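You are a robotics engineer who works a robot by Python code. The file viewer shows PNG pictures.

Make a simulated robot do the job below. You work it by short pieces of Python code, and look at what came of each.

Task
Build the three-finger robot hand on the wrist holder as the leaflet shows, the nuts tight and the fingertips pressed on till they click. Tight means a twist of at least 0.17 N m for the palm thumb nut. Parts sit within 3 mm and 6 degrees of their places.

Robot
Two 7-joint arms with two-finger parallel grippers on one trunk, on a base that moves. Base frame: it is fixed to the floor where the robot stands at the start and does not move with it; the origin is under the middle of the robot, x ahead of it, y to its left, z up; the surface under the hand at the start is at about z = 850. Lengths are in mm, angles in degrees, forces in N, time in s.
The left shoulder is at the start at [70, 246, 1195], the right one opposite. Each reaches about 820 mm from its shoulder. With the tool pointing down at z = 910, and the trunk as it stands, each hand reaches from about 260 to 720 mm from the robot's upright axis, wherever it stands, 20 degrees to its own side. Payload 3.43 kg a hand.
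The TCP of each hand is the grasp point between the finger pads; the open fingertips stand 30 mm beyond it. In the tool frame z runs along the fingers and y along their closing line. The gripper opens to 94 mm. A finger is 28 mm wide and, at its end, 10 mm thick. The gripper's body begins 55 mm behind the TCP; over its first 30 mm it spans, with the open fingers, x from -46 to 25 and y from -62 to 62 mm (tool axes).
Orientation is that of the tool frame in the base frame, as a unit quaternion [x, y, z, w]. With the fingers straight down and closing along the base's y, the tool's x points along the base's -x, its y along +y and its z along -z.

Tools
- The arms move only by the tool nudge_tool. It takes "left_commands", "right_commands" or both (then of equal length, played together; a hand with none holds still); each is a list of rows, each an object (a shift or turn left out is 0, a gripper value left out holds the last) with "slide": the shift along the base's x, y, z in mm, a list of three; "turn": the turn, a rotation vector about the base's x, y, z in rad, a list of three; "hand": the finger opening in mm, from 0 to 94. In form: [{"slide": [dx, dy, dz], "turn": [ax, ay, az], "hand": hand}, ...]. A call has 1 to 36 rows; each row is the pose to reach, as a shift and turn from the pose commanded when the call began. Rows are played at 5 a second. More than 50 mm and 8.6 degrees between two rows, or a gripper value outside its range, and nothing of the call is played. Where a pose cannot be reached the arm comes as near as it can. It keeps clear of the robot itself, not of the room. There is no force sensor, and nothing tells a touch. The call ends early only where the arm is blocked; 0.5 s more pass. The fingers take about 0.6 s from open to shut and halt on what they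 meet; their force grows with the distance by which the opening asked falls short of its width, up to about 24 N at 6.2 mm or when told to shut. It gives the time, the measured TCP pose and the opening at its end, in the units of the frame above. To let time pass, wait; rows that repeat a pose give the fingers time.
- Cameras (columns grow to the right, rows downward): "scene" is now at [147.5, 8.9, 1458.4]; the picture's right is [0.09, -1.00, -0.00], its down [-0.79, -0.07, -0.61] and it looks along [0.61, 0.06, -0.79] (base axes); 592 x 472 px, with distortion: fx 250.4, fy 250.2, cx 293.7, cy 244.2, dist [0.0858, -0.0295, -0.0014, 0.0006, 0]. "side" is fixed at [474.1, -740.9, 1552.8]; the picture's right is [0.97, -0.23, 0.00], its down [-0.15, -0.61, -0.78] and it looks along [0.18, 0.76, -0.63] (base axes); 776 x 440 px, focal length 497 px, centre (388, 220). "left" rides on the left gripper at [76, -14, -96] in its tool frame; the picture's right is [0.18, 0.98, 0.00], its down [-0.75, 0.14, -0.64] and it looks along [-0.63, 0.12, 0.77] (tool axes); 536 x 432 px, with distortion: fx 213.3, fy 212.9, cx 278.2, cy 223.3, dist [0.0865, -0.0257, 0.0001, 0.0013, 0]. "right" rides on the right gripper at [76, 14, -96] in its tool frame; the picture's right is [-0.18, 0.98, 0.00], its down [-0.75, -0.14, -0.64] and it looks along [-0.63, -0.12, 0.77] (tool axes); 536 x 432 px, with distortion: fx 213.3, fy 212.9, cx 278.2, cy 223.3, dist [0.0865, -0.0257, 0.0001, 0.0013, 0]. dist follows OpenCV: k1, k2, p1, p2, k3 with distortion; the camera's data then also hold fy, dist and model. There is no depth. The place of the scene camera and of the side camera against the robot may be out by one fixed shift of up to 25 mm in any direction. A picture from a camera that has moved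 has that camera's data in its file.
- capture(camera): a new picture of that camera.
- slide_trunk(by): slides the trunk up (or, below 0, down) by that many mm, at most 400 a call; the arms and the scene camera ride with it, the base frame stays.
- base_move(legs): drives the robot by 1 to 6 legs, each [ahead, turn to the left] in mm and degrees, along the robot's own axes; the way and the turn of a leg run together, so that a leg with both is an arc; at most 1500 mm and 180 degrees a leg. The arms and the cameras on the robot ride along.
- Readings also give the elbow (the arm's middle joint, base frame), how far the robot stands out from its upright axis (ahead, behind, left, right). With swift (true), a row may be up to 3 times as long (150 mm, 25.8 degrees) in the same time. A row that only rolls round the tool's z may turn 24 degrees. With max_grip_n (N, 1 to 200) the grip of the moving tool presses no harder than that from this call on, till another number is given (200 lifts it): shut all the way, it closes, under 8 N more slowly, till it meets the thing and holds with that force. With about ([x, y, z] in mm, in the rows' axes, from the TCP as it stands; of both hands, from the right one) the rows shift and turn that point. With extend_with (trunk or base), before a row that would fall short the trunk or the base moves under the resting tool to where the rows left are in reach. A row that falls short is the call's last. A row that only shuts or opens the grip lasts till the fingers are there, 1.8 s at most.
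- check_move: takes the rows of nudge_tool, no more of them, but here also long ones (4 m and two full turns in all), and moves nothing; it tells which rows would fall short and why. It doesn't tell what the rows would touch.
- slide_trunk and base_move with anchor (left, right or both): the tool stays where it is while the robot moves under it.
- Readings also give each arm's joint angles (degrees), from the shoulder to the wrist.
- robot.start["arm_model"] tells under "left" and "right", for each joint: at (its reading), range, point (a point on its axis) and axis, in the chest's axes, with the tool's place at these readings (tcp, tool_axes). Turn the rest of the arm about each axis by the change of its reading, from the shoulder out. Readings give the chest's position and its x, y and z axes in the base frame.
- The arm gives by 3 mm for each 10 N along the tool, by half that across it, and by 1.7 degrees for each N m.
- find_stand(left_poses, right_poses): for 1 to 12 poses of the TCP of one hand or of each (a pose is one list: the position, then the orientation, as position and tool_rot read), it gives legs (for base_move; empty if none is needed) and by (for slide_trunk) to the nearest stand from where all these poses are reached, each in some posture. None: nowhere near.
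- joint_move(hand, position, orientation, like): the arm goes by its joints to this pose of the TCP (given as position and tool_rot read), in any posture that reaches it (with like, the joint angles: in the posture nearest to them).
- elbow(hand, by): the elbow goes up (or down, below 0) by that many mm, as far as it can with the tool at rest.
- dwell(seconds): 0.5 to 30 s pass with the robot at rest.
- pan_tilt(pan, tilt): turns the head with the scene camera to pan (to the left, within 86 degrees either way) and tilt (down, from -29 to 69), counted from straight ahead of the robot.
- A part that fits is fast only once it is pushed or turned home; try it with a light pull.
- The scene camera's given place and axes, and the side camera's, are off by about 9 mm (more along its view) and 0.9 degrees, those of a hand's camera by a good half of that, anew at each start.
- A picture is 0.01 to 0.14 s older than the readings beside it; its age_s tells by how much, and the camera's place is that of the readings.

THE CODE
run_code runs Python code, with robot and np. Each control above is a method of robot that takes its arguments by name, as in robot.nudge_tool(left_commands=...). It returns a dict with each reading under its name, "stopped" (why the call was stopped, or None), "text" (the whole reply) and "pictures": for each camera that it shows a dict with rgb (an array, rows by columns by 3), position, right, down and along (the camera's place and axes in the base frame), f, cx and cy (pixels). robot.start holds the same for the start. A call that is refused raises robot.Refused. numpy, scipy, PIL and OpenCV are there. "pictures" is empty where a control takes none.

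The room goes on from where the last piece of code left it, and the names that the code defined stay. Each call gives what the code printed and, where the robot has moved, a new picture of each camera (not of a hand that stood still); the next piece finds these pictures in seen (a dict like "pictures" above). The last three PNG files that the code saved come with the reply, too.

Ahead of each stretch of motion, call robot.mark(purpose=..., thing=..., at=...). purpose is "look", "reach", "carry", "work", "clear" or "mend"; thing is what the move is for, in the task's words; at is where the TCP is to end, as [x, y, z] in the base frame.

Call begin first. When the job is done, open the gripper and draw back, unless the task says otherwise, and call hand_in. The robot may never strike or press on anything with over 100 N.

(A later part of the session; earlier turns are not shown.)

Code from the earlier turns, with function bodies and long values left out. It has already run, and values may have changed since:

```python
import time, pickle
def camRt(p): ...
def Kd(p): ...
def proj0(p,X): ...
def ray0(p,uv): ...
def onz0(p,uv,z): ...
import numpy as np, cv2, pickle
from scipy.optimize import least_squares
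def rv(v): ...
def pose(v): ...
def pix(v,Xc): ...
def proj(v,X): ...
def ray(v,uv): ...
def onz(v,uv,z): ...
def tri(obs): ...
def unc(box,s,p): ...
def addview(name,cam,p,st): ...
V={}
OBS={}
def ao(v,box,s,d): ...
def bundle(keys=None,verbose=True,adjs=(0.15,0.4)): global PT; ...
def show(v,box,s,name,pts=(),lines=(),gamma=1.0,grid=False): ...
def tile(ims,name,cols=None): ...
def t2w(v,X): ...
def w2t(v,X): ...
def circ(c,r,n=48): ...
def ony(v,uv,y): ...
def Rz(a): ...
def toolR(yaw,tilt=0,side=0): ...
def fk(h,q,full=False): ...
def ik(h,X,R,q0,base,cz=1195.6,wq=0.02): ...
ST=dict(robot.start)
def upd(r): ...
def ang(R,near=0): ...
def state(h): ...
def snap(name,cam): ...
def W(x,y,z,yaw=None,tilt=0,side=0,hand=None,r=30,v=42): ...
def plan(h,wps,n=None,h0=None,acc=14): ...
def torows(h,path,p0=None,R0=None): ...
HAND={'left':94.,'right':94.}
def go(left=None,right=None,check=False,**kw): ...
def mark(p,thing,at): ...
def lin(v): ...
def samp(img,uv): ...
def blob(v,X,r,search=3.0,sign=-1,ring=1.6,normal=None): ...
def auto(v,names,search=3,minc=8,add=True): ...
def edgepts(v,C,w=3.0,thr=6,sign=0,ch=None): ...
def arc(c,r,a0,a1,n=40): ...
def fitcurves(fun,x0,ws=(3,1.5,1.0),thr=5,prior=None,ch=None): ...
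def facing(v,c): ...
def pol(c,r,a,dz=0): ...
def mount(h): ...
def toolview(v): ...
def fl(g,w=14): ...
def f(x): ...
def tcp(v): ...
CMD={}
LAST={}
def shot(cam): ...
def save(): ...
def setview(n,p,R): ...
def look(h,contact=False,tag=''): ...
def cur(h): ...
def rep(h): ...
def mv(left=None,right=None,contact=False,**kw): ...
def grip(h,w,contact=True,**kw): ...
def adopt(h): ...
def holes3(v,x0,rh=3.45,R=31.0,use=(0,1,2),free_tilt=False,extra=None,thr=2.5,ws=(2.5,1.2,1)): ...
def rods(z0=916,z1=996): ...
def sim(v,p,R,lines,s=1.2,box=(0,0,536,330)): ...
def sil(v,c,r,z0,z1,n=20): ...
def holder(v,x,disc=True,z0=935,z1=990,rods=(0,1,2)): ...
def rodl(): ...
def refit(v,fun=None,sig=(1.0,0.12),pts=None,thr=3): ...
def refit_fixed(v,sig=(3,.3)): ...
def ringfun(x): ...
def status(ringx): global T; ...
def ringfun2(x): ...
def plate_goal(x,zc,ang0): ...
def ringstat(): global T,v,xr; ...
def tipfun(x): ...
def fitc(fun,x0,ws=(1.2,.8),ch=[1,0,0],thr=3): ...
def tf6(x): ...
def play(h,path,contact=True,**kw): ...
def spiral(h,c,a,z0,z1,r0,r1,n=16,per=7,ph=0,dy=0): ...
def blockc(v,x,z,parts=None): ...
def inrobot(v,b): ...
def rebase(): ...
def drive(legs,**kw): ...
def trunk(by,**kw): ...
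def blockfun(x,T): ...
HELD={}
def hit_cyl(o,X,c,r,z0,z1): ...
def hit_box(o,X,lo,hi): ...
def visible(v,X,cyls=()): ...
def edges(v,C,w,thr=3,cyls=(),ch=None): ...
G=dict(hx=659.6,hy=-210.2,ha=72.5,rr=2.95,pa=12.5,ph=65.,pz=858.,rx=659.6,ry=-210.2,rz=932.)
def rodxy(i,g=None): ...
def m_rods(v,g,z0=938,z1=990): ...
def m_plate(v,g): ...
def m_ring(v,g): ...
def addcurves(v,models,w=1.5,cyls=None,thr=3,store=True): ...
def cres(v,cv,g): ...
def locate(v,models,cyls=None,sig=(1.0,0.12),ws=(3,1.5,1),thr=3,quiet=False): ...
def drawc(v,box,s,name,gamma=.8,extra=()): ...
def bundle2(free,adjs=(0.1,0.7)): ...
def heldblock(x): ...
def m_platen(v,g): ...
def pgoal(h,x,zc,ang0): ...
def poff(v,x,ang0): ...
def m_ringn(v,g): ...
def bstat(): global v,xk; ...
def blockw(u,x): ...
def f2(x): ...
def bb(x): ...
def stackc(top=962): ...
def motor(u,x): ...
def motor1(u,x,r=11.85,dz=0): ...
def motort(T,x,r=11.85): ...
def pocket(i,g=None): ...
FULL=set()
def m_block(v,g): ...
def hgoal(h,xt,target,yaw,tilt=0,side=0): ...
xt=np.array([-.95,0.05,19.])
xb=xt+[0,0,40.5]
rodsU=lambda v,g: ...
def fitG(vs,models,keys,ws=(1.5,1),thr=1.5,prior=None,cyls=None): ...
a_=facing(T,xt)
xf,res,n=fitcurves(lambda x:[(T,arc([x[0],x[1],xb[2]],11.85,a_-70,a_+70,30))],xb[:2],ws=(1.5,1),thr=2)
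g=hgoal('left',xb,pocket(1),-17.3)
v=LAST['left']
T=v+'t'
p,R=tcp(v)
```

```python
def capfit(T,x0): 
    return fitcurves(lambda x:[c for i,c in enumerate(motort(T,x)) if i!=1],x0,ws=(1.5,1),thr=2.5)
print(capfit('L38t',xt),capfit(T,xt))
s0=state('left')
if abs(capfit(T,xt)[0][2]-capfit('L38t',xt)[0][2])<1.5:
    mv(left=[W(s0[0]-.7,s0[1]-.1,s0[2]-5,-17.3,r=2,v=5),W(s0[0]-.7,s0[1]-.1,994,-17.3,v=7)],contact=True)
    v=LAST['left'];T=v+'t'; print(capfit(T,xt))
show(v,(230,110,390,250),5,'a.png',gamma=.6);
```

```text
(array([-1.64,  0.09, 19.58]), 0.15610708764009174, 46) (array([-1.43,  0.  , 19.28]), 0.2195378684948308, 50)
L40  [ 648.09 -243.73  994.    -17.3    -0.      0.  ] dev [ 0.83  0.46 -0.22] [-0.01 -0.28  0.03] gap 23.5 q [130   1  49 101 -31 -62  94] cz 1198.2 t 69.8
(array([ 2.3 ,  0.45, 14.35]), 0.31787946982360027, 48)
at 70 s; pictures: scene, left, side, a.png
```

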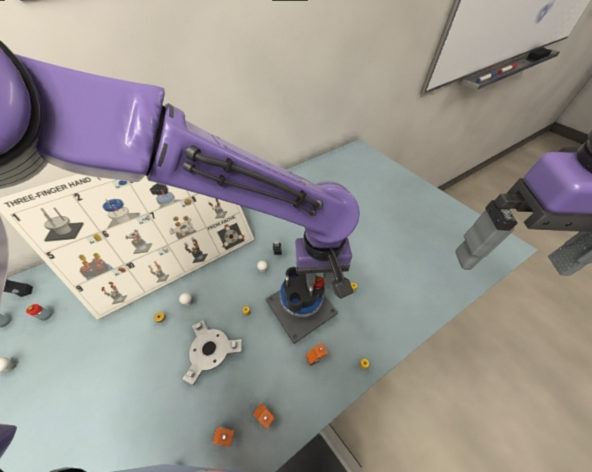

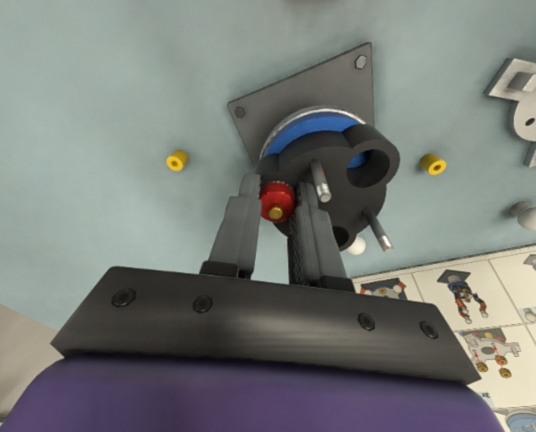

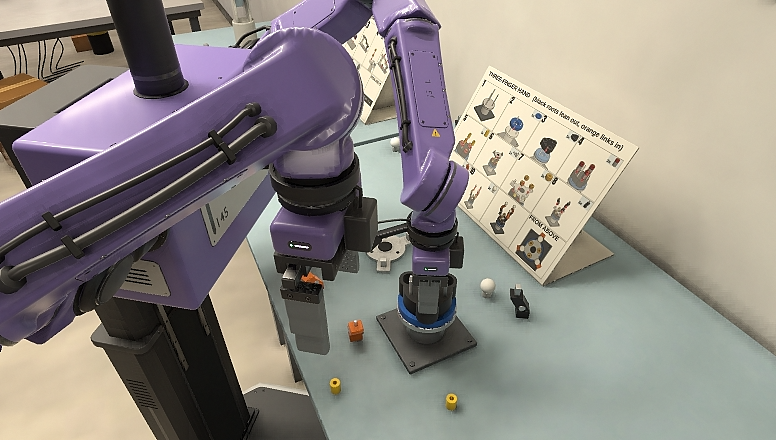

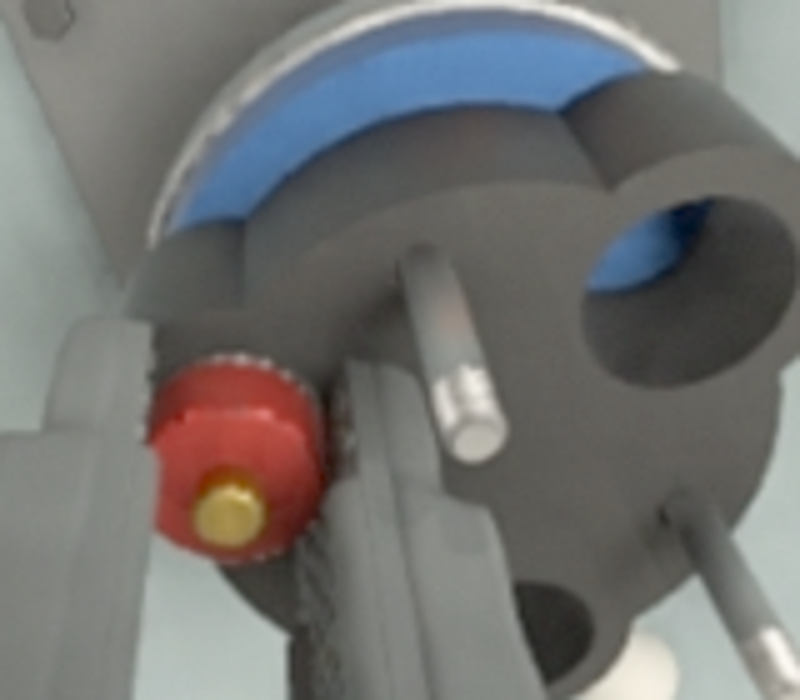

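```python
FULL={1}
m2=PT['m2']; print(m2,PT['m1'])
s0=state('left')
mark('clear','motor',[s0[0],s0[1],1060])
grip('left',33)
mark('reach','motor',[m2[0],m2[1],907])
path=[W(s0[0],s0[1],1062,s0[3],r=25),W(780,200,1050,10,hand=44,r=120),W(m2[0],m2[1],985,18,r=30),W(m2[0],m2[1],945,18,v=25)]
mv(left=path,check=True)
mv(left=path)
v=LAST['left']
time.sleep(1.0); snap('tmp2','left'); print(ST['time_s'],ST['left_position'],V[v]['tp'])
xm,res,n=fitcurves(lambda x:motor1(v,x),[m2[0],m2[1],887.8],ws=(5,2.5,1.5,1),thr=2.5,prior=np.array([0,0,3.])); print(xm,res,n)
V['tmp2']['R'],V['tmp2']['t']=V[v]['R'],V[v]['t']
print(fitcurves(lambda x:motor1('tmp2',x),xm,ws=(2.5,1.5,1),thr=2.5,prior=np.array([0,0,3.])))
show(v,(235,120,325,210),6,'a.png',lines=[C for _,C in motor1(v,xm)]);
```

```text
[861.61 357.61 893.96] [877.49 441.18 894.94]
L41  [ 648.09 -243.73  994.    -17.3    -0.      0.  ] dev [ 0.81  0.19 -0.29] [ 0.01 -0.27  0.03] gap 33.3 q [130   1  49 101 -31 -62  94] cz 1198.2 t 70.4
21 rows; every row is in reach
L42  [862.97 359.68 945.26  17.76  -0.09  -0.15] dev [1.56 2.37 0.3 ] [-0.19  0.05 -0.27] gap 44.1 q [ 149  114   40   94  -68 -120   73] cz 1198.7 t 75.2
75.2 [863.1, 359.9, 945.2] [863.1 359.9 945.2]
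[863.02 361.72 887.83] 0.12923803510811396 79
(array([863.01, 361.73, 887.86]), 0.13034315780801753, 79)
at 75 s; pictures: scene, left, side, a.png
```

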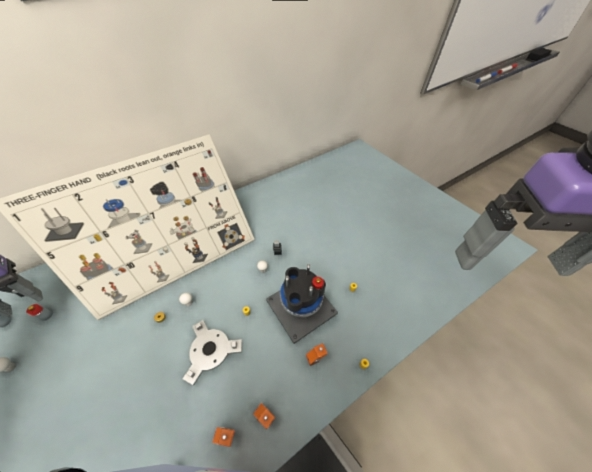

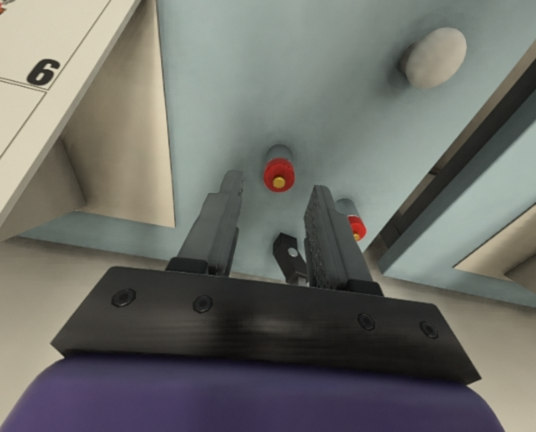

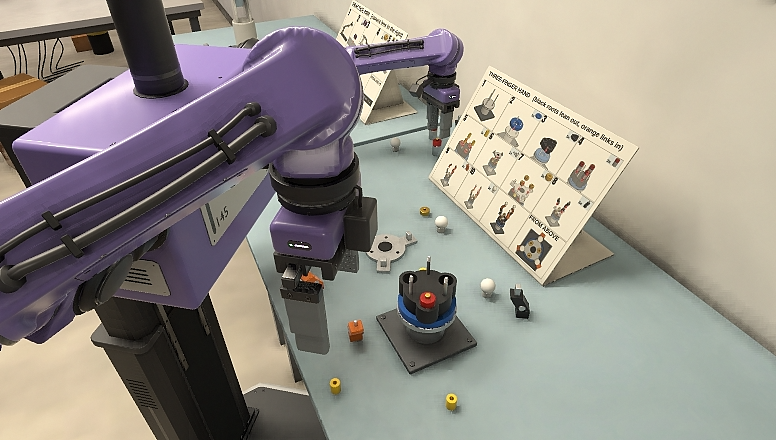

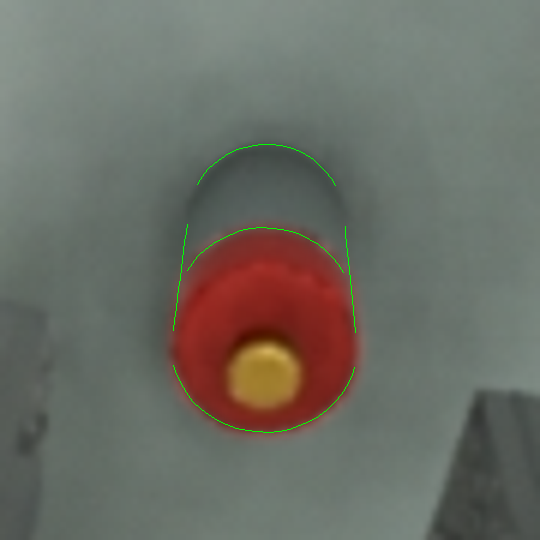

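```python
def grab_motor(xm,yaw):
    global xt,xb
    mv(left=[W(xm[0],xm[1],925,yaw,r=8,v=16),W(xm[0],xm[1],907,yaw,v=9)])
    grip('left',0); T=LAST['left']+'t'
    xt,res,n=fitcurves(lambda x:motort(T,x),[0,0,19.],ws=(2,1.2,1),thr=2.5,prior=np.array([0,0,2.])); print('motor in tool',xt,res,n)
    xb=xt+[0,0,40.5]
def hover_motor(i):
    global xb,v
    v=LAST['left'];T=v+'t'; HELD[v]=[(xt[:2],13,xt[2]-7,xt[2]+42)]
    a_=facing(T,xt); xf,res,n=fitcurves(lambda x:[(T,arc([x[0],x[1],xb[2]],11.85,a_-70,a_+70,30))],xb[:2],ws=(1.5,1),thr=2); print('foot',xf,res,n)
    if res<.2 and n>20: xb[:2]=(xb[:2]+xf)/2
    locate(v,[m_plate,m_platen,m_block,rodsU],cyls=stackc()+[(pocket(j),12.5,962,978) for j in FULL],ws=(4,2.5,1.2,1),thr=1.5,sig=(1.5,.12))
    p,R=tcp(v); print('off',p+R@xb-pocket(i))
grab_motor(xm,18)
g=hgoal('left',xb,pocket(0)+[0,0,8],42.5); print(g)
mark('carry','motor',[g[0],g[1],994])
path=[W(xm[0]-3,xm[1],1010,18,r=60),W(740,180,1070,28,r=100),W(g[0],g[1],1084,42.5,r=28),W(*g,42.5,v=22)]
r=mv(left=path,check=True)
if 'every row' in r['text']:
    mv(left=path); hover_motor(0); drawc(v,(150,60,350,260),4,'a.png',gamma=.6)
```

```text
L43  [863.1  361.3  906.25  18.08   0.16   0.14] dev [ 0.11 -0.6  -1.06] [ 0.27 -0.16  0.12] gap 44.1 q [ 150  115   34   92  -75 -112   68] cz 1198.7 t 76.6
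L44  [863.1  361.3  906.25  18.08   0.16   0.14] dev [ 0.13 -0.14 -0.07] [ 0.08 -0.05  0.04] gap 23.2 q [ 150  115   34   92  -75 -112   68] cz 1198.6 t 77.1
motor in tool [ 0.72 -0.11 16.9 ] 0.2339398324111963 72
[ 637.28 -185.76 1027.23]
21 rows; every row is in reach
L45  [ 636.91 -185.9  1028.3    42.23    0.11   -0.1 ] dev [-0.42 -0.16  1.24] [-0.   -0.17 -0.3 ] gap 23.2 q [141   9  48 114 -29 -60 153] cz 1198.5 t 81.7
foot [ 1.34 -0.15] 0.11416119069261696 24
L45 adj [ 0.06  0.03 -0.03] [-0.18 -1.81 -0.53] n 140 res 0.14 tcp [ 636.72 -187.63 1027.82] [42.2   0.13 -0.04]
off [-0.65 -2.03  8.59]
at 82 s; pictures: scene, left, side, a.png
```

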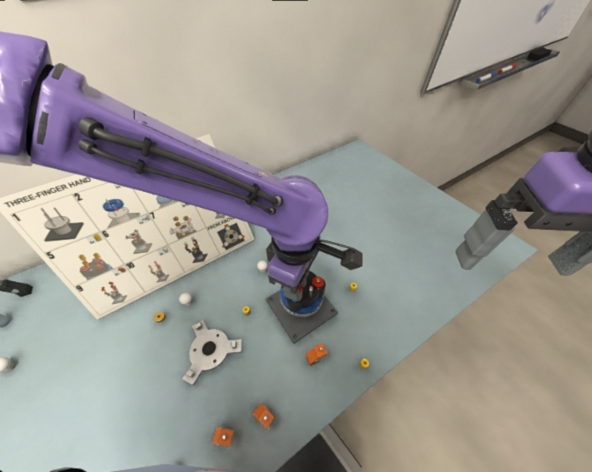

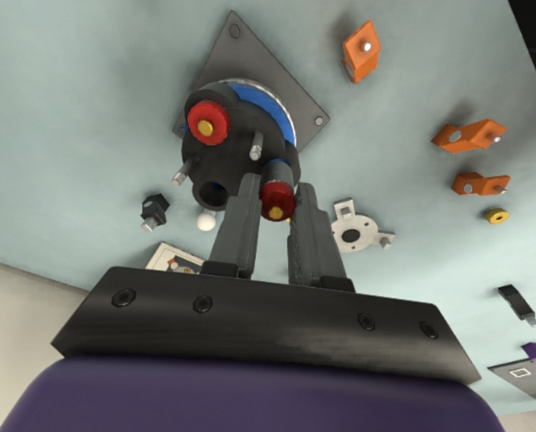

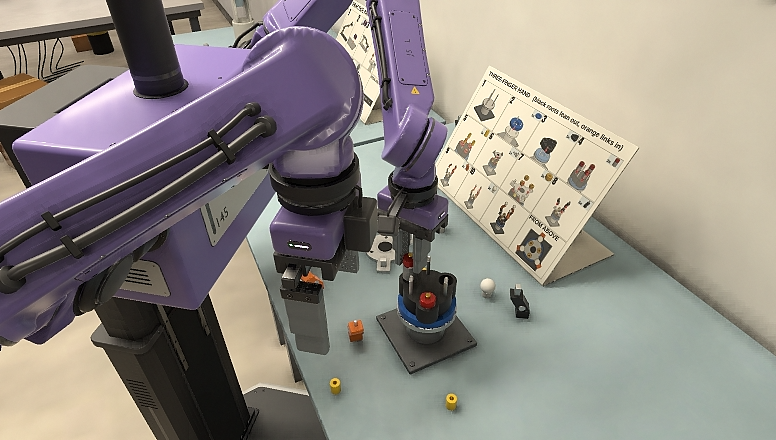

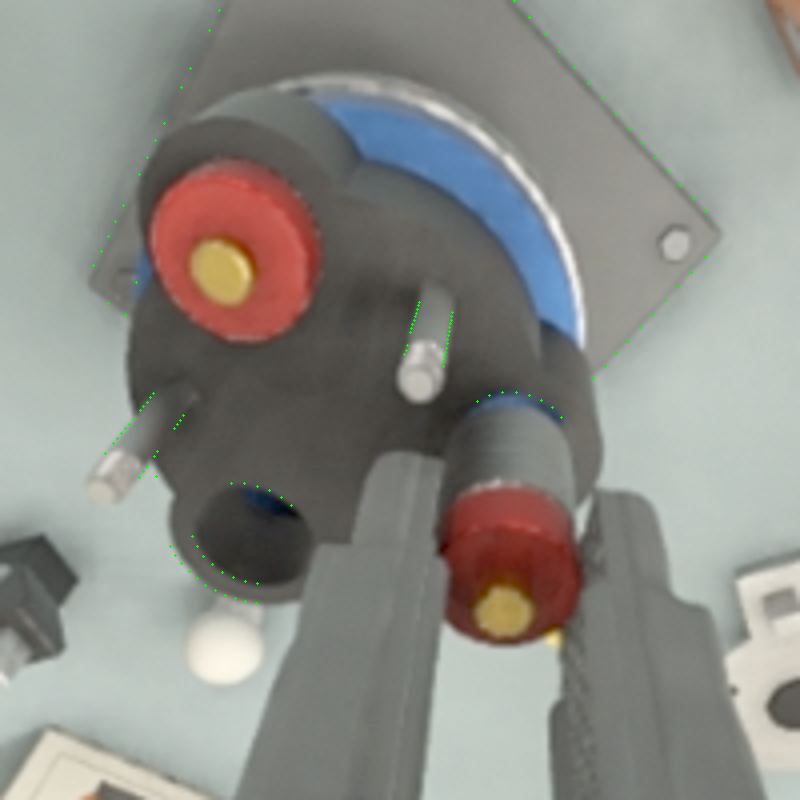

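```python
def insert_motor(i,yaw,k=0.8):
    global v
    adopt('left'); p=CMD['left'][0]; g=hgoal('left',xb,pocket(i),yaw); g[:2]=p[:2]+k*(g[:2]-p[:2])
    mv(left=[W(g[0],g[1],g[2]+5,yaw,r=1.5,v=4),W(g[0],g[1],g[2]-4,yaw,v=4)],contact=True)
    v0=v; v=LAST['left']; HELD[v]=HELD[v0]
    locate(v,[m_plate,m_platen,m_block,rodsU],cyls=stackc()+[(pocket(j),12.5,962,978) for j in FULL],ws=(2.5,1.2,1),thr=1.5,sig=(1.5,.12))
    p,R=tcp(v); off=p+R@xb-pocket(i); du=pin(v)-pin(v0); print('off',off,'cap moved px',du)
    if off[2]<-2.8 and np.abs(du).max()<1.2:
        s0=state('left'); d=-0.5*off[:2]
        mv(left=[W(s0[0]+d[0],s0[1]+d[1],s0[2]-5,yaw,r=2,v=5),W(s0[0]+d[0],s0[1]+d[1],994,yaw,v=7)],contact=True); v=LAST['left']; print('cap moved px',pin(v)-pin(v0)); return True
def pin(v):
    a=lin(v)[195:230,260:295]; m=np.clip(a[...,1]-a[...,2]-25,0,None)*(a[...,0]>a[...,1]); y,x=np.mgrid[195:230,260:295]; return np.array([(m*x).sum(),(m*y).sum()])/m.sum()
xb=np.array([0.2,-0.1,58.6])
ok=insert_motor(0,42.5); print(ok)
```

```text
adopted [ 636.72 -187.63 1027.82   42.2     0.13   -0.04]
L46  [ 636.87 -186.42 1016.43   42.5    -0.      0.  ] dev [0.52 0.69 3.71] [-0.22 -0.26  0.28] gap 23.2 q [140   8  47 114 -30 -58 153] cz 1198.1 t 82.7
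L46 adj [ 0.06 -0.02 -0.08] [-0.14 -1.07 -0.64] n 134 res 0.13 tcp [ 637.36 -186.76 1019.57] [42.7   0.1  -0.31]
off [ 0.75 -0.82 -0.86] cap moved px [2.11 1.65]
None
at 83 s; pictures: scene, left, side
```

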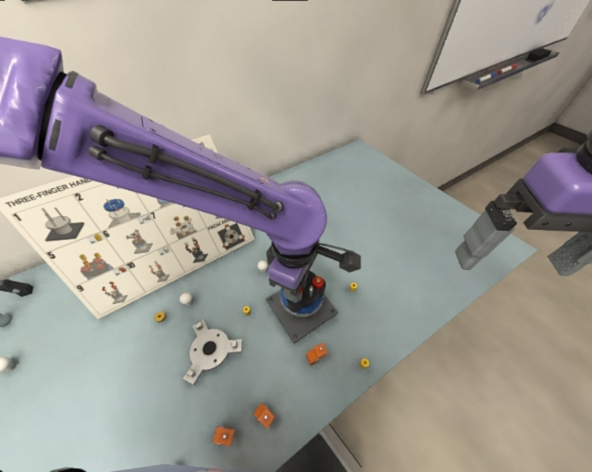

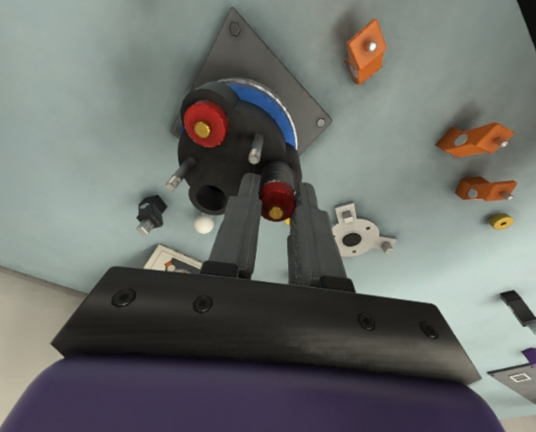

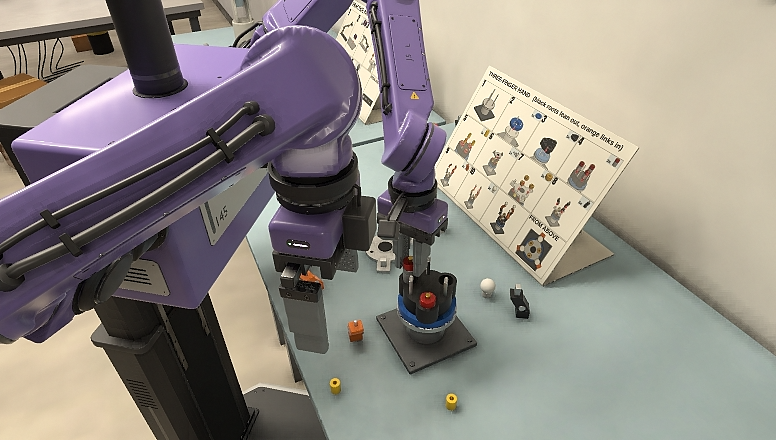

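```python
def ease(h,shift,over,r0=0.8,r1=0.5,n=8,depth=4,ph=None):
    """over: how far the aim now lies below the touch"""
    s0=state(h); a=list(s0[3:]); zc=s0[2]+over; cc=s0[:2]+np.array(shift[:2]); g=HAND[h]
    ph=np.arctan2(shift[1],shift[0])+1.0 if ph is None else ph
    path=np.vstack([[[*s0[:2],zc+1.3,*a,g],[*(s0[:2]+1.25*np.array(shift[:2])),zc+1.5,*a,g]],spiral(h,cc,a,zc+.6,zc-1.3,r0,r1,n=n,per=6,ph=ph),[[*cc,zc-depth*.65,*a,g],[*cc,zc-depth,*a,g]]])
    play(h,path)
def mstat(i):
    global v
    v0=v; v=LAST['left']; HELD[v]=HELD[v0]
    locate(v,[m_plate,m_platen,m_block,rodsU],cyls=stackc()+[(pocket(j),12.5,962,978) for j in FULL],ws=(2.5,1.2,1),thr=1.5,sig=(1.5,.12))
    p,R=tcp(v); off=p+R@xb-pocket(i); print('off',off); return off
def pin(v):
    a=lin(v)[200:226,264:286]; m=np.clip(a[...,1]-a[...,2]-25,0,None)*(a[...,0]>a[...,1]); y,x=np.mgrid[200:226,264:286]; return np.array([(m*x).sum(),(m*y).sum()])/m.sum()
print(pin('L45'),pin('L46'))
mark('work','motor',[636.2,-185.6,1015])
ease('left',[-.75,.85],3.2)
off=mstat(0); print(pin(v))
if off[2]<-3:
    s0=state('left'); d=-0.4*off[:2]; mark('carry','motor',[s0[0],s0[1],994])
    mv(left=[W(s0[0]+d[0],s0[1]+d[1],s0[2]-5,42.5,r=2,v=5),W(s0[0]+d[0],s0[1]+d[1],994,42.5,v=7)],contact=True); v=LAST['left']; print(pin(v))
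```

```text
[275.61 212.47] [275.98 212.68]
L47  [ 636.12 -185.57 1015.63   42.5    -0.      0.  ] dev [0.55 0.7  0.14] [ 0.01 -0.14  0.17] gap 23.2 q [140   8  46 115 -30 -58 153] cz 1197.8 t 85.4
L47 adj [ 0.01  0.06 -0.04] [ 0.41 -0.25 -0.6 ] n 131 res 0.12 tcp [ 637.01 -185.14 1015.13] [42.63  0.07 -0.04]
off [ 0.19  0.99 -5.3 ]
[276.91 213.81]
L48  [ 636.04 -185.96  994.     42.5    -0.      0.  ] dev [0.33 1.3  0.18] [-0.01 -0.11  0.23] gap 23.2 q [138   7  45 115 -34 -55 154] cz 1197.7 t 86.5
[276.42 213.39]
at 86 s; pictures: scene, left, side
```

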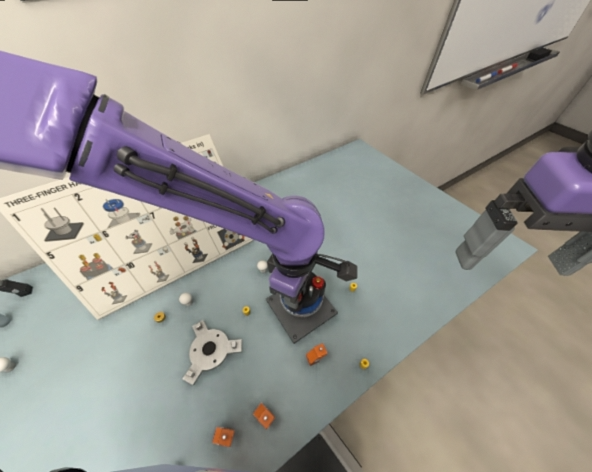

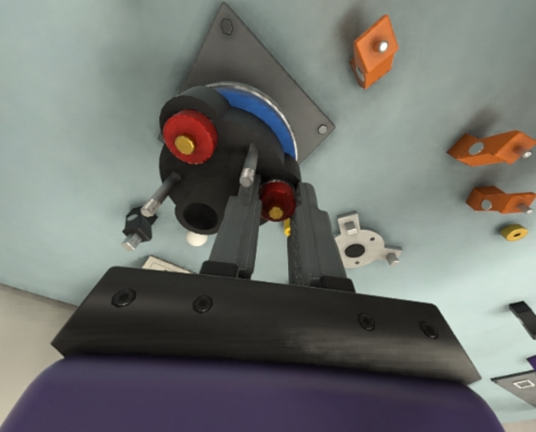

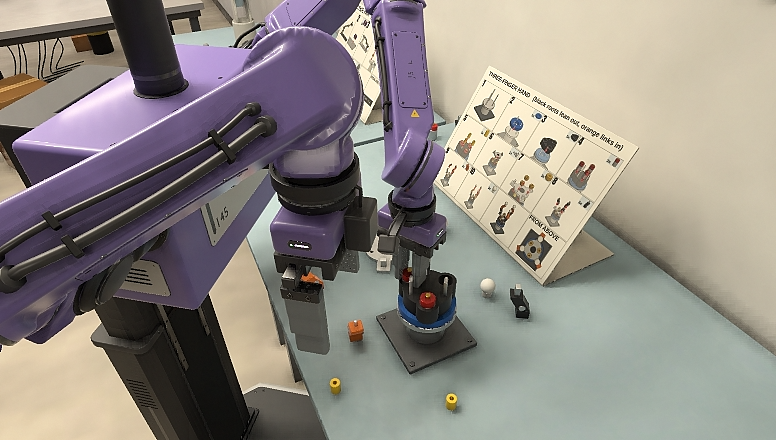

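```python
s0=state('left')
mark('clear','motor',[s0[0],s0[1],1060]); grip('left',33); FULL={0,1}
m1=PT['m1']+[1.4,4,0]
mark('reach','motor',[m1[0],m1[1],907])
path=[W(s0[0],s0[1],1062,s0[3],r=25),W(780,220,1050,15,hand=44,r=120),W(m1[0],m1[1],985,0,r=30),W(m1[0],m1[1],945,0,v=25)]
mv(left=path); v=LAST['left']
xm,res,n=fitcurves(lambda x:motor1(v,x),[m1[0],m1[1],887.8],ws=(5,2.5,1.5,1),thr=2.5,prior=np.array([0,0,3.])); print(xm,res,n)
show(v,(235,120,325,210),5,'a.png',lines=[C for _,C in motor1(v,xm)]);
```

```text
L49  [ 636.04 -185.96  994.     42.5    -0.      0.  ] dev [0.29 1.1  0.28] [-0.02 -0.12  0.24] gap 33.0 q [138   7  45 115 -34 -55 154] cz 1197.7 t 87.0
L50  [879.59 447.   946.11   0.3   -0.06  -0.12] dev [0.8  2.07 1.26] [-0.13  0.07  0.34] gap 43.7 q [ 149  109   41   76  -69 -115   38] cz 1199.6 t 92.0
[879.12 446.14 887.8 ] 0.23941106845783222 79
at 92 s; pictures: scene, left, side, a.png
```

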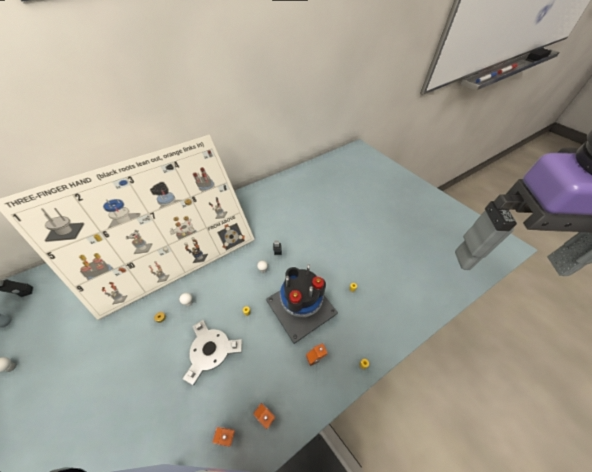

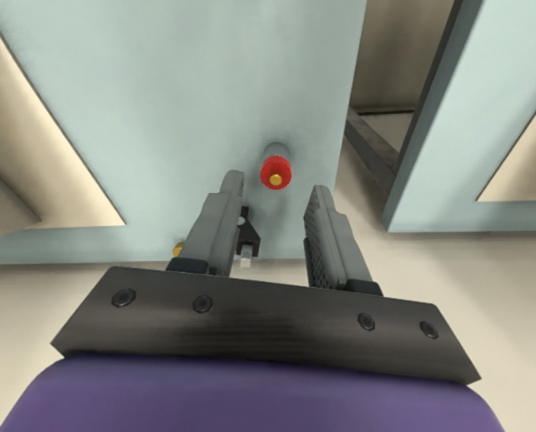

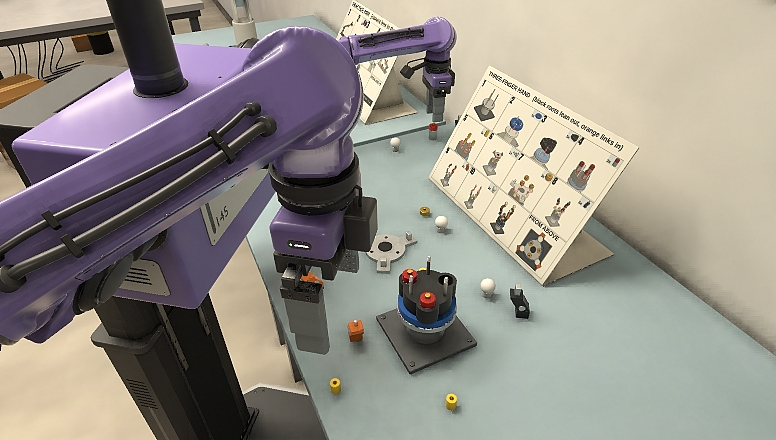

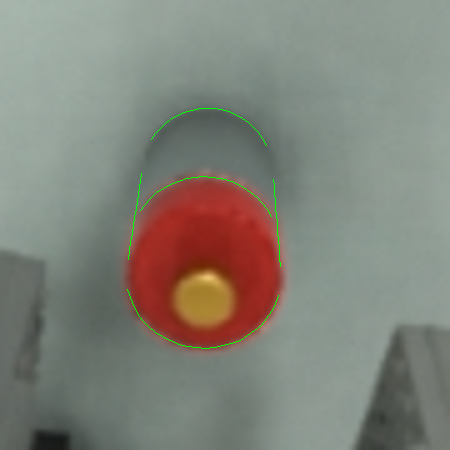

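```python
G['by']=-211.0
grab_motor(xm,0)
T=LAST['left']+'t'; zt=CMD['left'][0][2]-887.8
print(fitcurves(lambda x:motort(T,[x[0],x[1],zt]),xt[:2],ws=(1.5,1),thr=2.5),zt,(np.r_[xm[:2],887.8]-CMD['left'][0])@CMD['left'][1])
xt=np.r_[fitcurves(lambda x:motort(T,[x[0],x[1],zt]),xt[:2],ws=(1.5,1),thr=2.5)[0],zt]; xb=xt+[0,0,40.3]
g=hgoal('left',xb,pocket(2)+[0,0,8],-77.5); print(g)
mark('carry','motor',[g[0],g[1],994])
path=[W(xm[0]-5,xm[1]-2,1010,0,r=60),W(740,200,1070,-30,r=100),W(g[0],g[1],1084,-77.5,r=28),W(*g,-77.5,v=22)]
r=mv(left=path,check=True)
if 'every row' in r['text']:
    mv(left=path); hover_motor(2); drawc(v,(150,60,350,260),4,'a.png',gamma=.6)
```

```text
L51  [879.12 445.15 906.61  -0.12  -0.02  -0.1 ] dev [-0.   -1.41 -0.56] [-0.15  0.04 -0.18] gap 43.7 q [ 150  110   35   75  -73 -108   34] cz 1197.1 t 93.2
L52  [879.12 445.15 906.61  -0.12  -0.02  -0.1 ] dev [ 0.08 -0.47 -0.04] [-0.06 -0.01 -0.06] gap 23.2 q [ 150  110   35   75  -73 -108   34] cz 1197.2 t 93.7
motor in tool [-0.34  0.12 17.25] 0.2406705687361817 75
(array([-1.28,  0.24]), 0.28858511020510724, 66) 18.805270741069876 [-0.01  1.03 18.8 ]
[ 692.44 -202.5  1028.93]
23 rows; every row is in reach
L53  [ 692.36 -201.26 1028.44  -77.23    0.04   -0.04] dev [-0.09  1.43 -0.56] [-0.05  0.03  0.31] gap 23.2 q [109  25  73 104 -47 -93  51] cz 1199.0 t 98.8
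foot [-0.4   0.41] 0.06836265805313219 29
L53 adj [ 0.18 -0.   -0.05] [ 0.12 -0.22 -0.01] n 111 res 0.13 tcp [ 692.42 -201.2  1028.21] [-77.28  -0.14   0.  ]
off [-0.06  1.89  7.28]
at 99 s; pictures: scene, left, side, a.png
```

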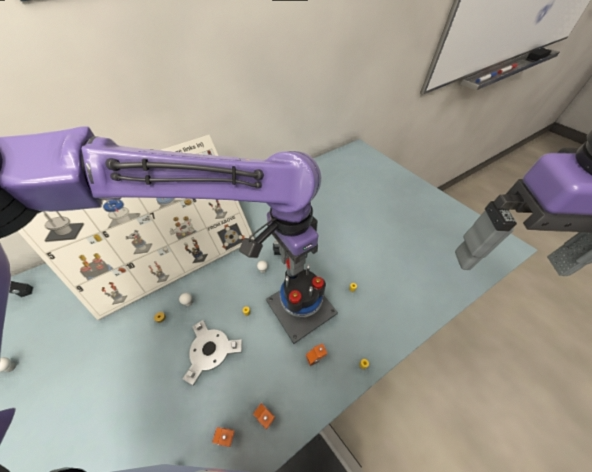

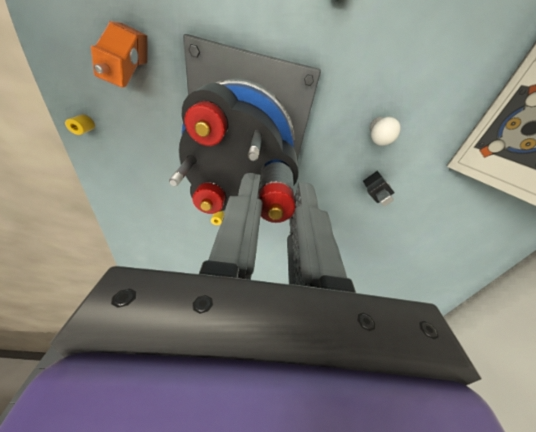

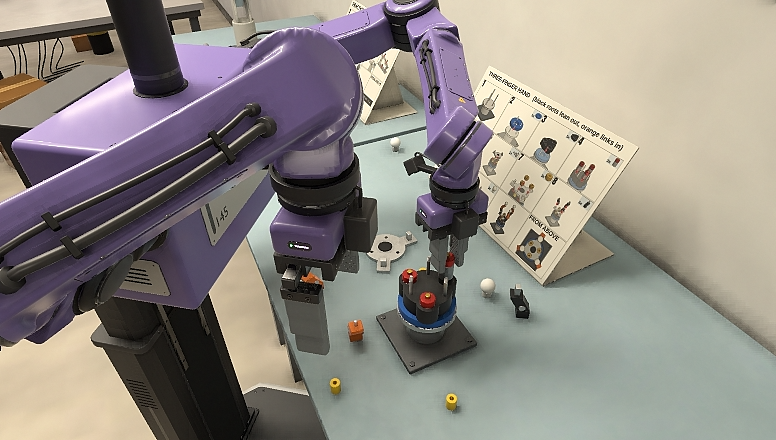

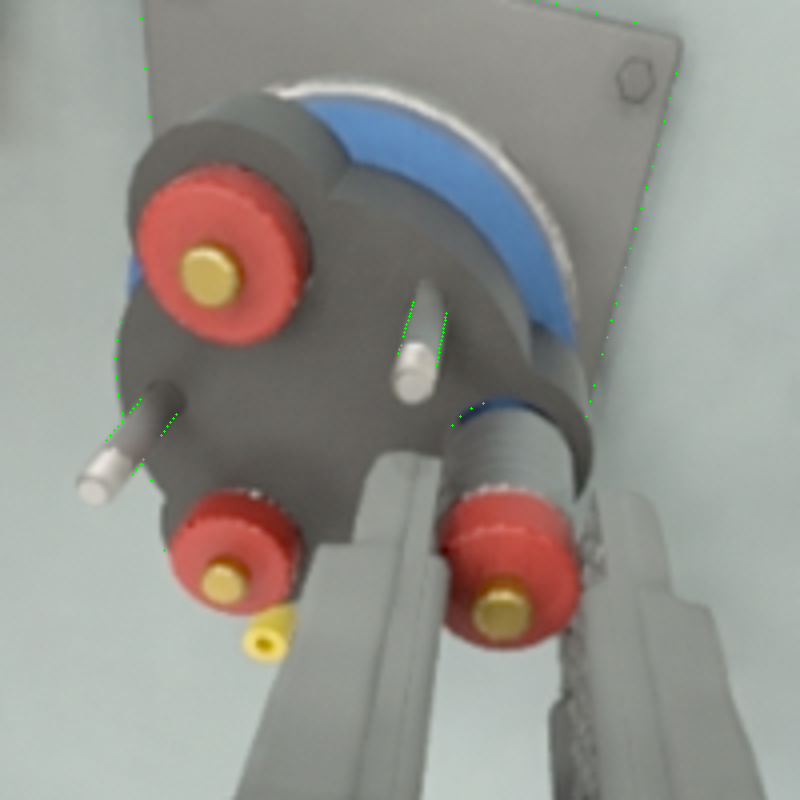

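```python
def enter(h,g,a,r0=0.8,r1=0.5,n=8,depth=4,above=3.0):
    """g: TCP at the touch. Comes down, circles lightly through the touch, ends depth below it"""
    s0=state(h); hd=HAND[h]; a=list(a); rows=[]
    m=max(int(np.ceil((s0[2]-g[2]-above)/4.5)),1)
    for k in range(1,m+1):
        f=min(1,1.6*k/m); rows.append([*(s0[:2]+f*(g[:2]-s0[:2])),s0[2]+(g[2]+above-s0[2])*k/m,*(s0[3:]+f*(np.array(a)-s0[3:])),hd])
    d=g[:2]-s0[:2]
    play(h,np.vstack([rows,spiral(h,g,a,g[2]+.9,g[2]-1.3,r0,r1,n=n,per=6,ph=np.arctan2(d[1],d[0])+1.5),[[*g[:2],g[2]-depth*.65,*a,hd],[*g[:2],g[2]-depth,*a,hd]]]))
adopt('left'); xb[:2]=[-0.6,0.25]; p=CMD['left'][0]; g=hgoal('left',xb,pocket(2),-77.4); g[:2]=p[:2]+.9*(g[:2]-p[:2]); p0=pin(v)
enter('left',g,[-77.4,0,0])
off=mstat(2); print(pin(v)-p0)
if off[2]<-3 and np.abs(pin(v)-p0).max()<2:
    s0=state('left'); d=-0.4*off[:2]
    mv(left=[W(s0[0]+d[0],s0[1]+d[1],s0[2]-5,-77.4,r=2,v=5),W(s0[0]+d[0],s0[1]+d[1],994,-77.4,v=7)],contact=True); v=LAST['left']; print(pin(v)-p0)
```

```text
adopted [ 692.42 -201.2  1028.21  -77.28   -0.14    0.  ]
L54  [ 692.56 -202.97 1016.93  -77.4    -0.      0.  ] dev [ 0.06 -0.76 -1.34] [-0.14 -0.36 -0.26] gap 23.2 q [108  24  72 104 -49 -92  50] cz 1198.9 t 101.4
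L54 adj [ 0.15 -0.05 -0.08] [ 0.24 -0.54  0.97] n 120 res 0.14 tcp [ 692.84 -204.06 1016.4 ] [-77.74   0.08   0.39]
off [ 0.67 -0.89 -4.53]
[-0.04 -0.13]
L55  [ 692.29 -202.62  994.    -77.4    -0.      0.  ] dev [-0.46 -0.98 -0.1 ] [-0.18 -0.36 -0.26] gap 23.2 q [106  24  72 104 -52 -90  50] cz 1196.5 t 102.7
[-0.   -0.05]
at 103 s; pictures: scene, left, side
```

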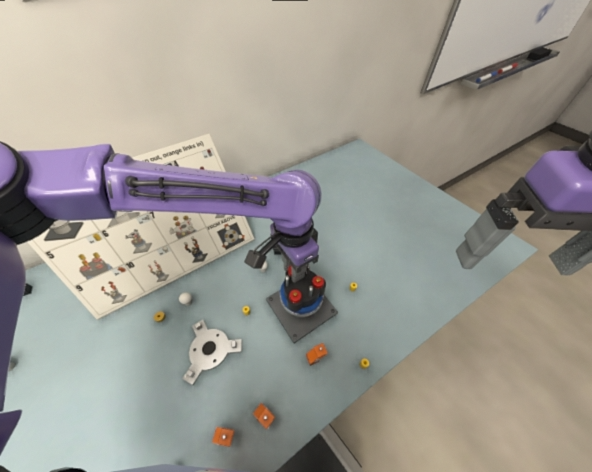

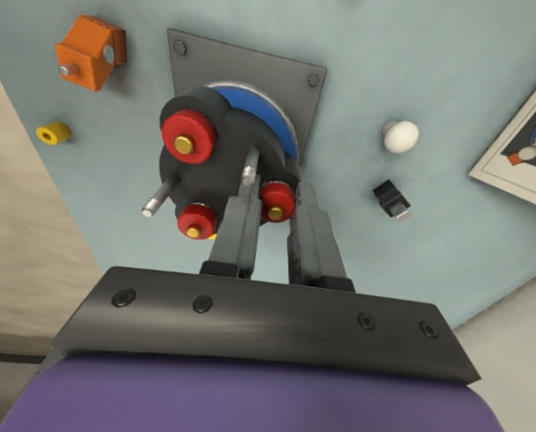

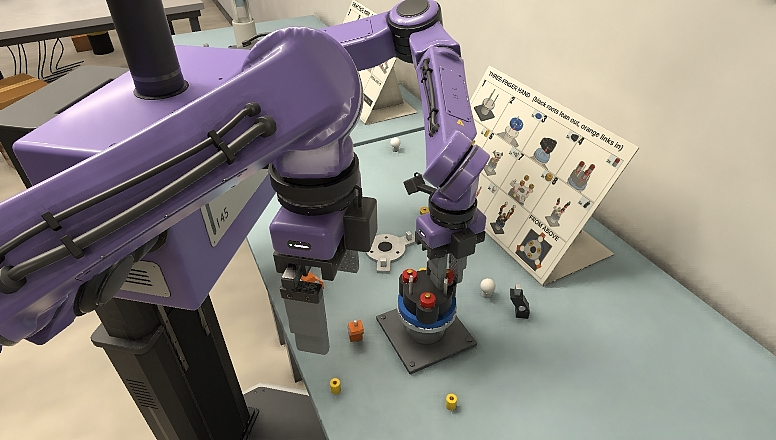

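```python
def ikt(h,X,yaw,tilt=0,q=None):
    q,e,pts=ik(h,X,toolR(yaw,tilt),ST[h+'_joint angles'] if q is None else q,ST['robot x, y, heading'],ST['chest position'][2]); return q.round().astype(int).tolist(),round(e)
for n,X,ys in[('s2',[656,-355,888],(-25,-45)),('s3',[490,-287,888],(-10,-30,-60)),('s3h',[490,-287,960],(-30,)),('r3',[681,-233,1040],(-25,-50)),('r2',[630,-217,1040],(-25,-50))]:
    for y in ys: print(n,y,'R',ikt('right',X,y),'L',ikt('left',X,y-30))
s2=PT['s2'];s3=PT['s3'];s1=PT['s1'];print(s1,s2,s3)
mv(right=[W(600,-380,1080,-30,hand=40,r=80),W(s2[0],s2[1],930,-30),W(s2[0],s2[1],888,-30),W(s2[0],s2[1],1060,-30),W(681,-233,1060,-40),W(s3[0],s3[1],1000,-30),W(s3[0],s3[1],888,-30)],check=True);
```

```text
s2 -25 R ([98, 34, 61, 102, 71, 77, -137], 0) L ([90, -11, 67, 63, -55, -83, 66], 0)
s2 -45 R ([99, 34, 60, 102, 72, 75, -116], 0) L ([89, -10, 70, 63, -57, -85, 47], 0)
s3 -10 R ([99, 47, 56, 138, 51, 79, -125], 0) L ([101, -12, 64, 97, -62, -72, 110], 0)
s3 -30 R ([97, 48, 58, 138, 49, 82, -106], 0) L ([98, -11, 66, 97, -64, -76, 91], 0)
s3 -60 R ([93, 49, 61, 138, 47, 85, -78], 0) L ([93, -9, 69, 97, -66, -81, 63], 0)
s3h -30 R ([107, 50, 64, 142, 62, 88, -112], 3) L ([108, -9, 71, 100, -52, -79, 90], 0)
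r3 -25 R ([113, 19, 72, 99, 83, 92, -133], 0) L ([113, 17, 71, 98, -42, -91, 72], 0)
r3 -50 R ([112, 19, 72, 99, 82, 92, -108], 0) L ([109, 18, 75, 98, -44, -95, 50], 0)
r2 -25 R ([114, 23, 73, 111, 82, 90, -124], 0) L ([117, 17, 71, 108, -43, -87, 79], 0)
r2 -50 R ([113, 23, 74, 111, 81, 91, -99], 0) L ([112, 19, 75, 108, -45, -92, 57], 0)
[693.26 -80.39 867.46] [ 657.16 -354.57  867.37] [ 490.1  -285.77  867.21]
25 rows; right hand would fall short: row 16, 17, 18 (row 16: the arm would meet the other arm; short by 44.0 mm and 4.0 degrees; another posture of the arm reaches the last pose; with extend_with the robot looks for a place from which the rows are in reach)
at 103 s; pictures: scene, side
```

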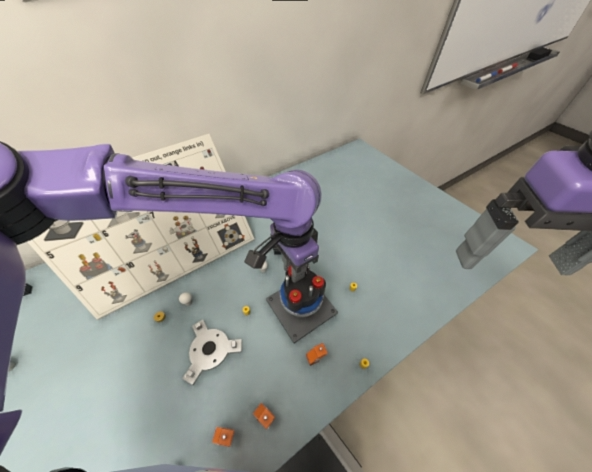

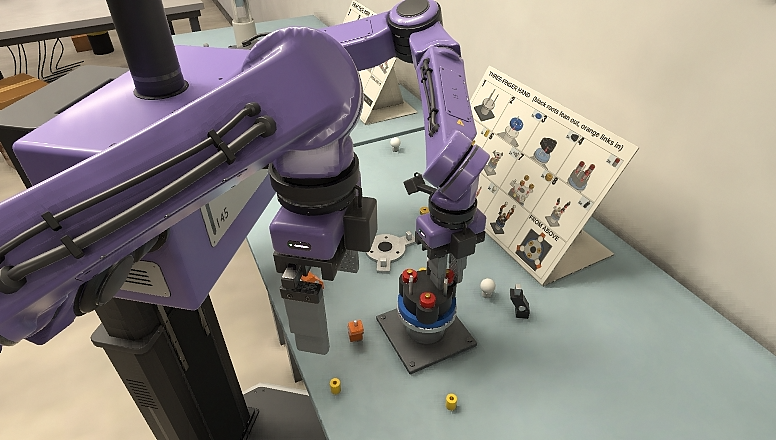

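```python
s0=state('left')
mark('clear','motor',[s0[0],s0[1],1060]); grip('left',33); FULL={0,1,2}
mark('reach','yellow spacer',[s1[0],s1[1],887])
L_=[W(s0[0],s0[1],1058,s0[3],r=22),W(s1[0],s1[1]-5,1045,-62,hand=34,r=40),W(s1[0],s1[1],922,-60,v=30)]
R_=[W(600,-385,1080,-22,hand=40,r=80),W(s2[0],s2[1],985,-20,r=30),W(s2[0],s2[1],922,-20,hand=34,v=30)]
r=mv(left=L_,right=R_,check=True)
if 'every row' in r['text']:
    mv(left=L_,right=R_)
    tile([show(LAST[h],(240,130,320,210),7,None,pts=[q]) for h,q in(('left',s1),('right',s2))],'a.png')
```

```text
L56  [ 692.29 -202.62  994.    -77.4    -0.      0.  ] dev [-0.37 -1.04 -0.03] [-0.12 -0.31 -0.26] gap 33.3 q [106  24  72 104 -52 -90  50] cz 1196.5 t 103.3
12 rows; every row is in reach
L57  [692.42 -81.55 920.9  -60.2    0.11   0.24] dev [-0.96 -1.33 -1.25] [ 0.03 -0.31 -0.23] gap 34.3 q [104  45  61 123 -70 -81  64] cz 1196.2 t 106.3
R6  [ 657.62 -355.97  922.5   -19.9    -0.06    0.03] dev [ 0.54 -1.63  0.58] [0.06 0.05 0.12] gap 34.1 q [ 106   33   57  103   78   76 -143] cz 1196.2 t 106.3
at 106 s; pictures: scene, right, left, side, a.png
```

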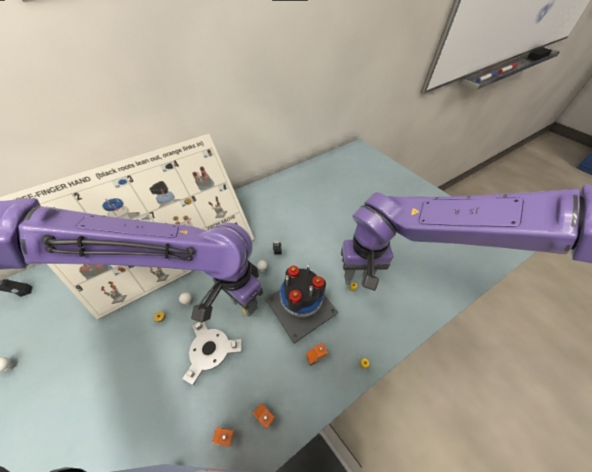

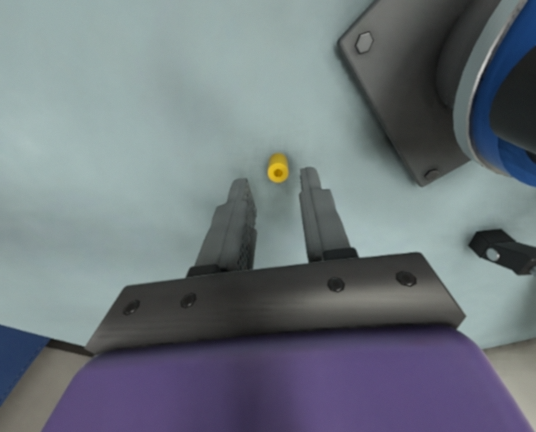

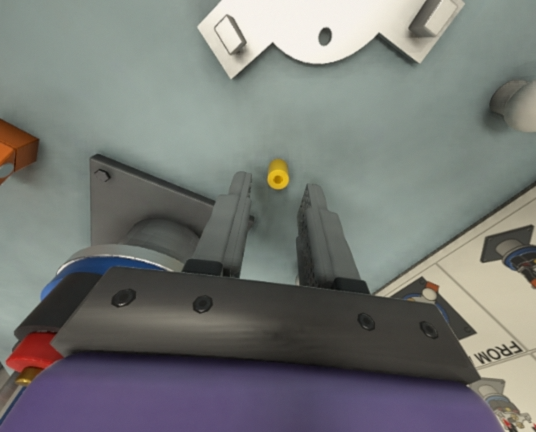

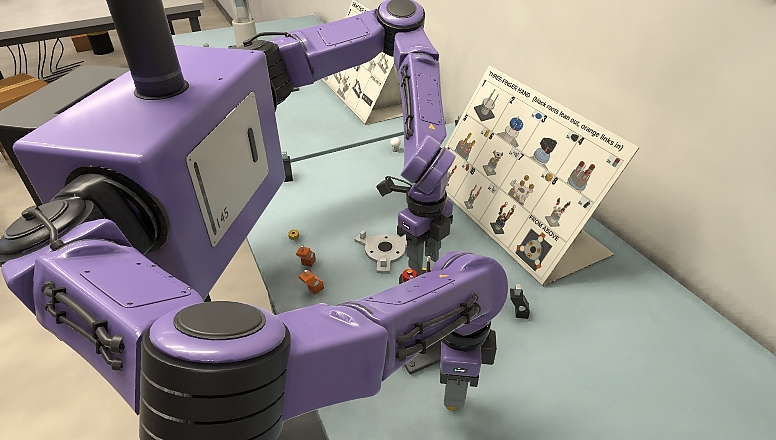

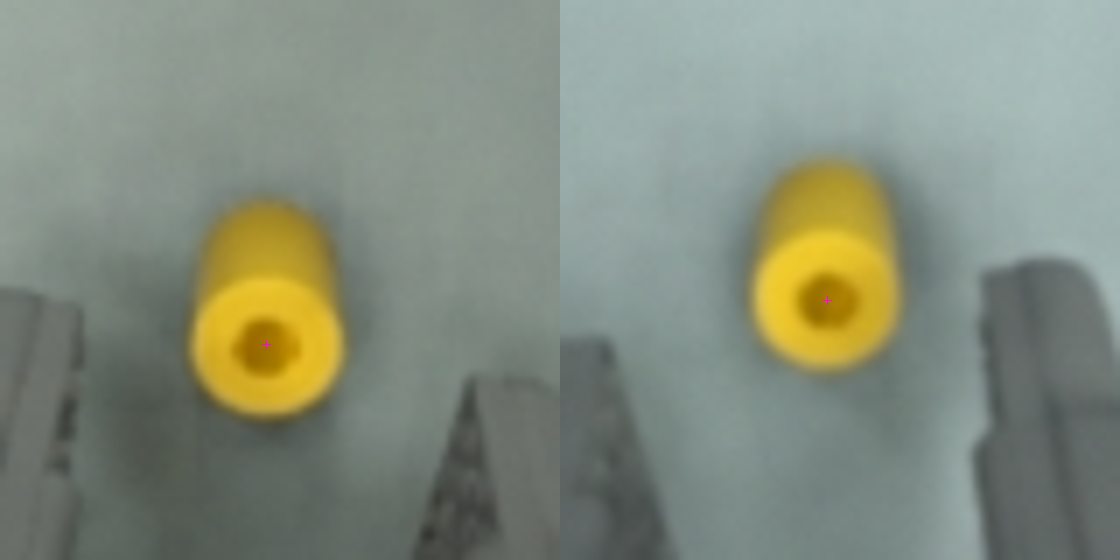

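```python
def tube(u,x,ro,ri,hgt,sgn=-1,far=80):
    a=facing(u,x); o=[(u,circ(x[:3],ri,20)),(u,arc(x[:3],ro,a+180-far,a+180+far,20)),(u,arc(x[:3],ro,a-55,a+55,16))]
    if hgt: o.append((u,arc([x[0],x[1],x[2]+sgn*hgt],ro,a-55,a+55,16)))
    return o
res_={}
for h,q,k in(('left',s1,'s1'),('right',s2,'s2')):
    u=LAST[h]; x,res,n=fitcurves(lambda x:tube(u,[x[0],x[1],867.6],x[2],x[3],x[4]),[q[0],q[1],8,3.5,20],ws=(2,1.2,1)); print(h,x,res,n); res_[h]=x
    OBS[(u,k)]=proj(u,[x[0],x[1],867.6])[0]
a,b=res_['left'],res_['right']
mv(left=[W(a[0],a[1],904,-60,r=6,v=14),W(a[0],a[1],887,-60,v=9)],right=[W(b[0],b[1],904,-20,r=6,v=14),W(b[0],b[1],887,-20,v=9)])
r=upd(robot.nudge_tool(left_commands=[dict(hand=0)],right_commands=[dict(hand=0)])); HAND['left']=HAND['right']=0
XT={}
for h in('left','right'):
    look(h,True); T=LAST[h]+'t'; zt=CMD[h][0][2]-867.6
    x,res,n=fitcurves(lambda x:tube(T,x,8,3.5,20,1,45),[0,0,zt],ws=(2,1.2,1),prior=np.array([0,0,1.])); XT[h]=x; print(h,x,res,n,zt,(np.r_[res_[h][:2],867.6]-CMD[h][0])@CMD[h][1])
tile([show(LAST[h]+'t',(250,160,305,225),8,None,lines=[C for _,C in tube(LAST[h]+'t',XT[h],8,3.5,20,1,45)]) for h in XT],'a.png')
```

```text
left [693.46 -80.63   8.1    3.37  18.62] 0.11400495544457663 73
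right [ 657.04 -354.62    8.06    3.34   18.34] 0.11687005421500549 73
L58  [694.23 -80.5  887.54 -59.84  -0.2   -0.13] dev [1.14 0.2  0.79] [0.16 0.33 0.24] gap 34.3 q [ 99  44  60 121 -74 -78  64] cz 1195.2 t 107.6
R7  [ 657.4  -353.09  886.5   -19.94   -0.05   -0.03] dev [ 0.51  2.22 -0.72] [-0.02  0.09  0.1 ] gap 34.1 q [ 102   31   56  101   76   72 -140] cz 1195.2 t 107.6
L59  [694.23 -80.5  887.54 -59.84  -0.2   -0.13] dev [0.2  0.26 0.45] [-0.16 -0.39  0.04] gap 14.8 q [ 99  44  60 121 -75 -78  64] cz 1195.3 t 108.1
left [-1.23  0.42 21.66] 0.24710463609761094 70 19.93850500877477 [ 0.21 -0.69 19.94]
R8  [ 657.4  -353.09  886.5   -19.94   -0.05   -0.03] dev [ 0.16  0.89 -0.03] [-0.01  0.04  0.03] gap 14.9 q [ 102   31   56  101   76   72 -140] cz 1195.3 t 108.1
right [-2.81 -0.48 22.  ] 0.13890034036343551 65 18.90269948381922 [-0.21 -1.54 18.9 ]
at 108 s; pictures: scene, right, left, side, a.png
```

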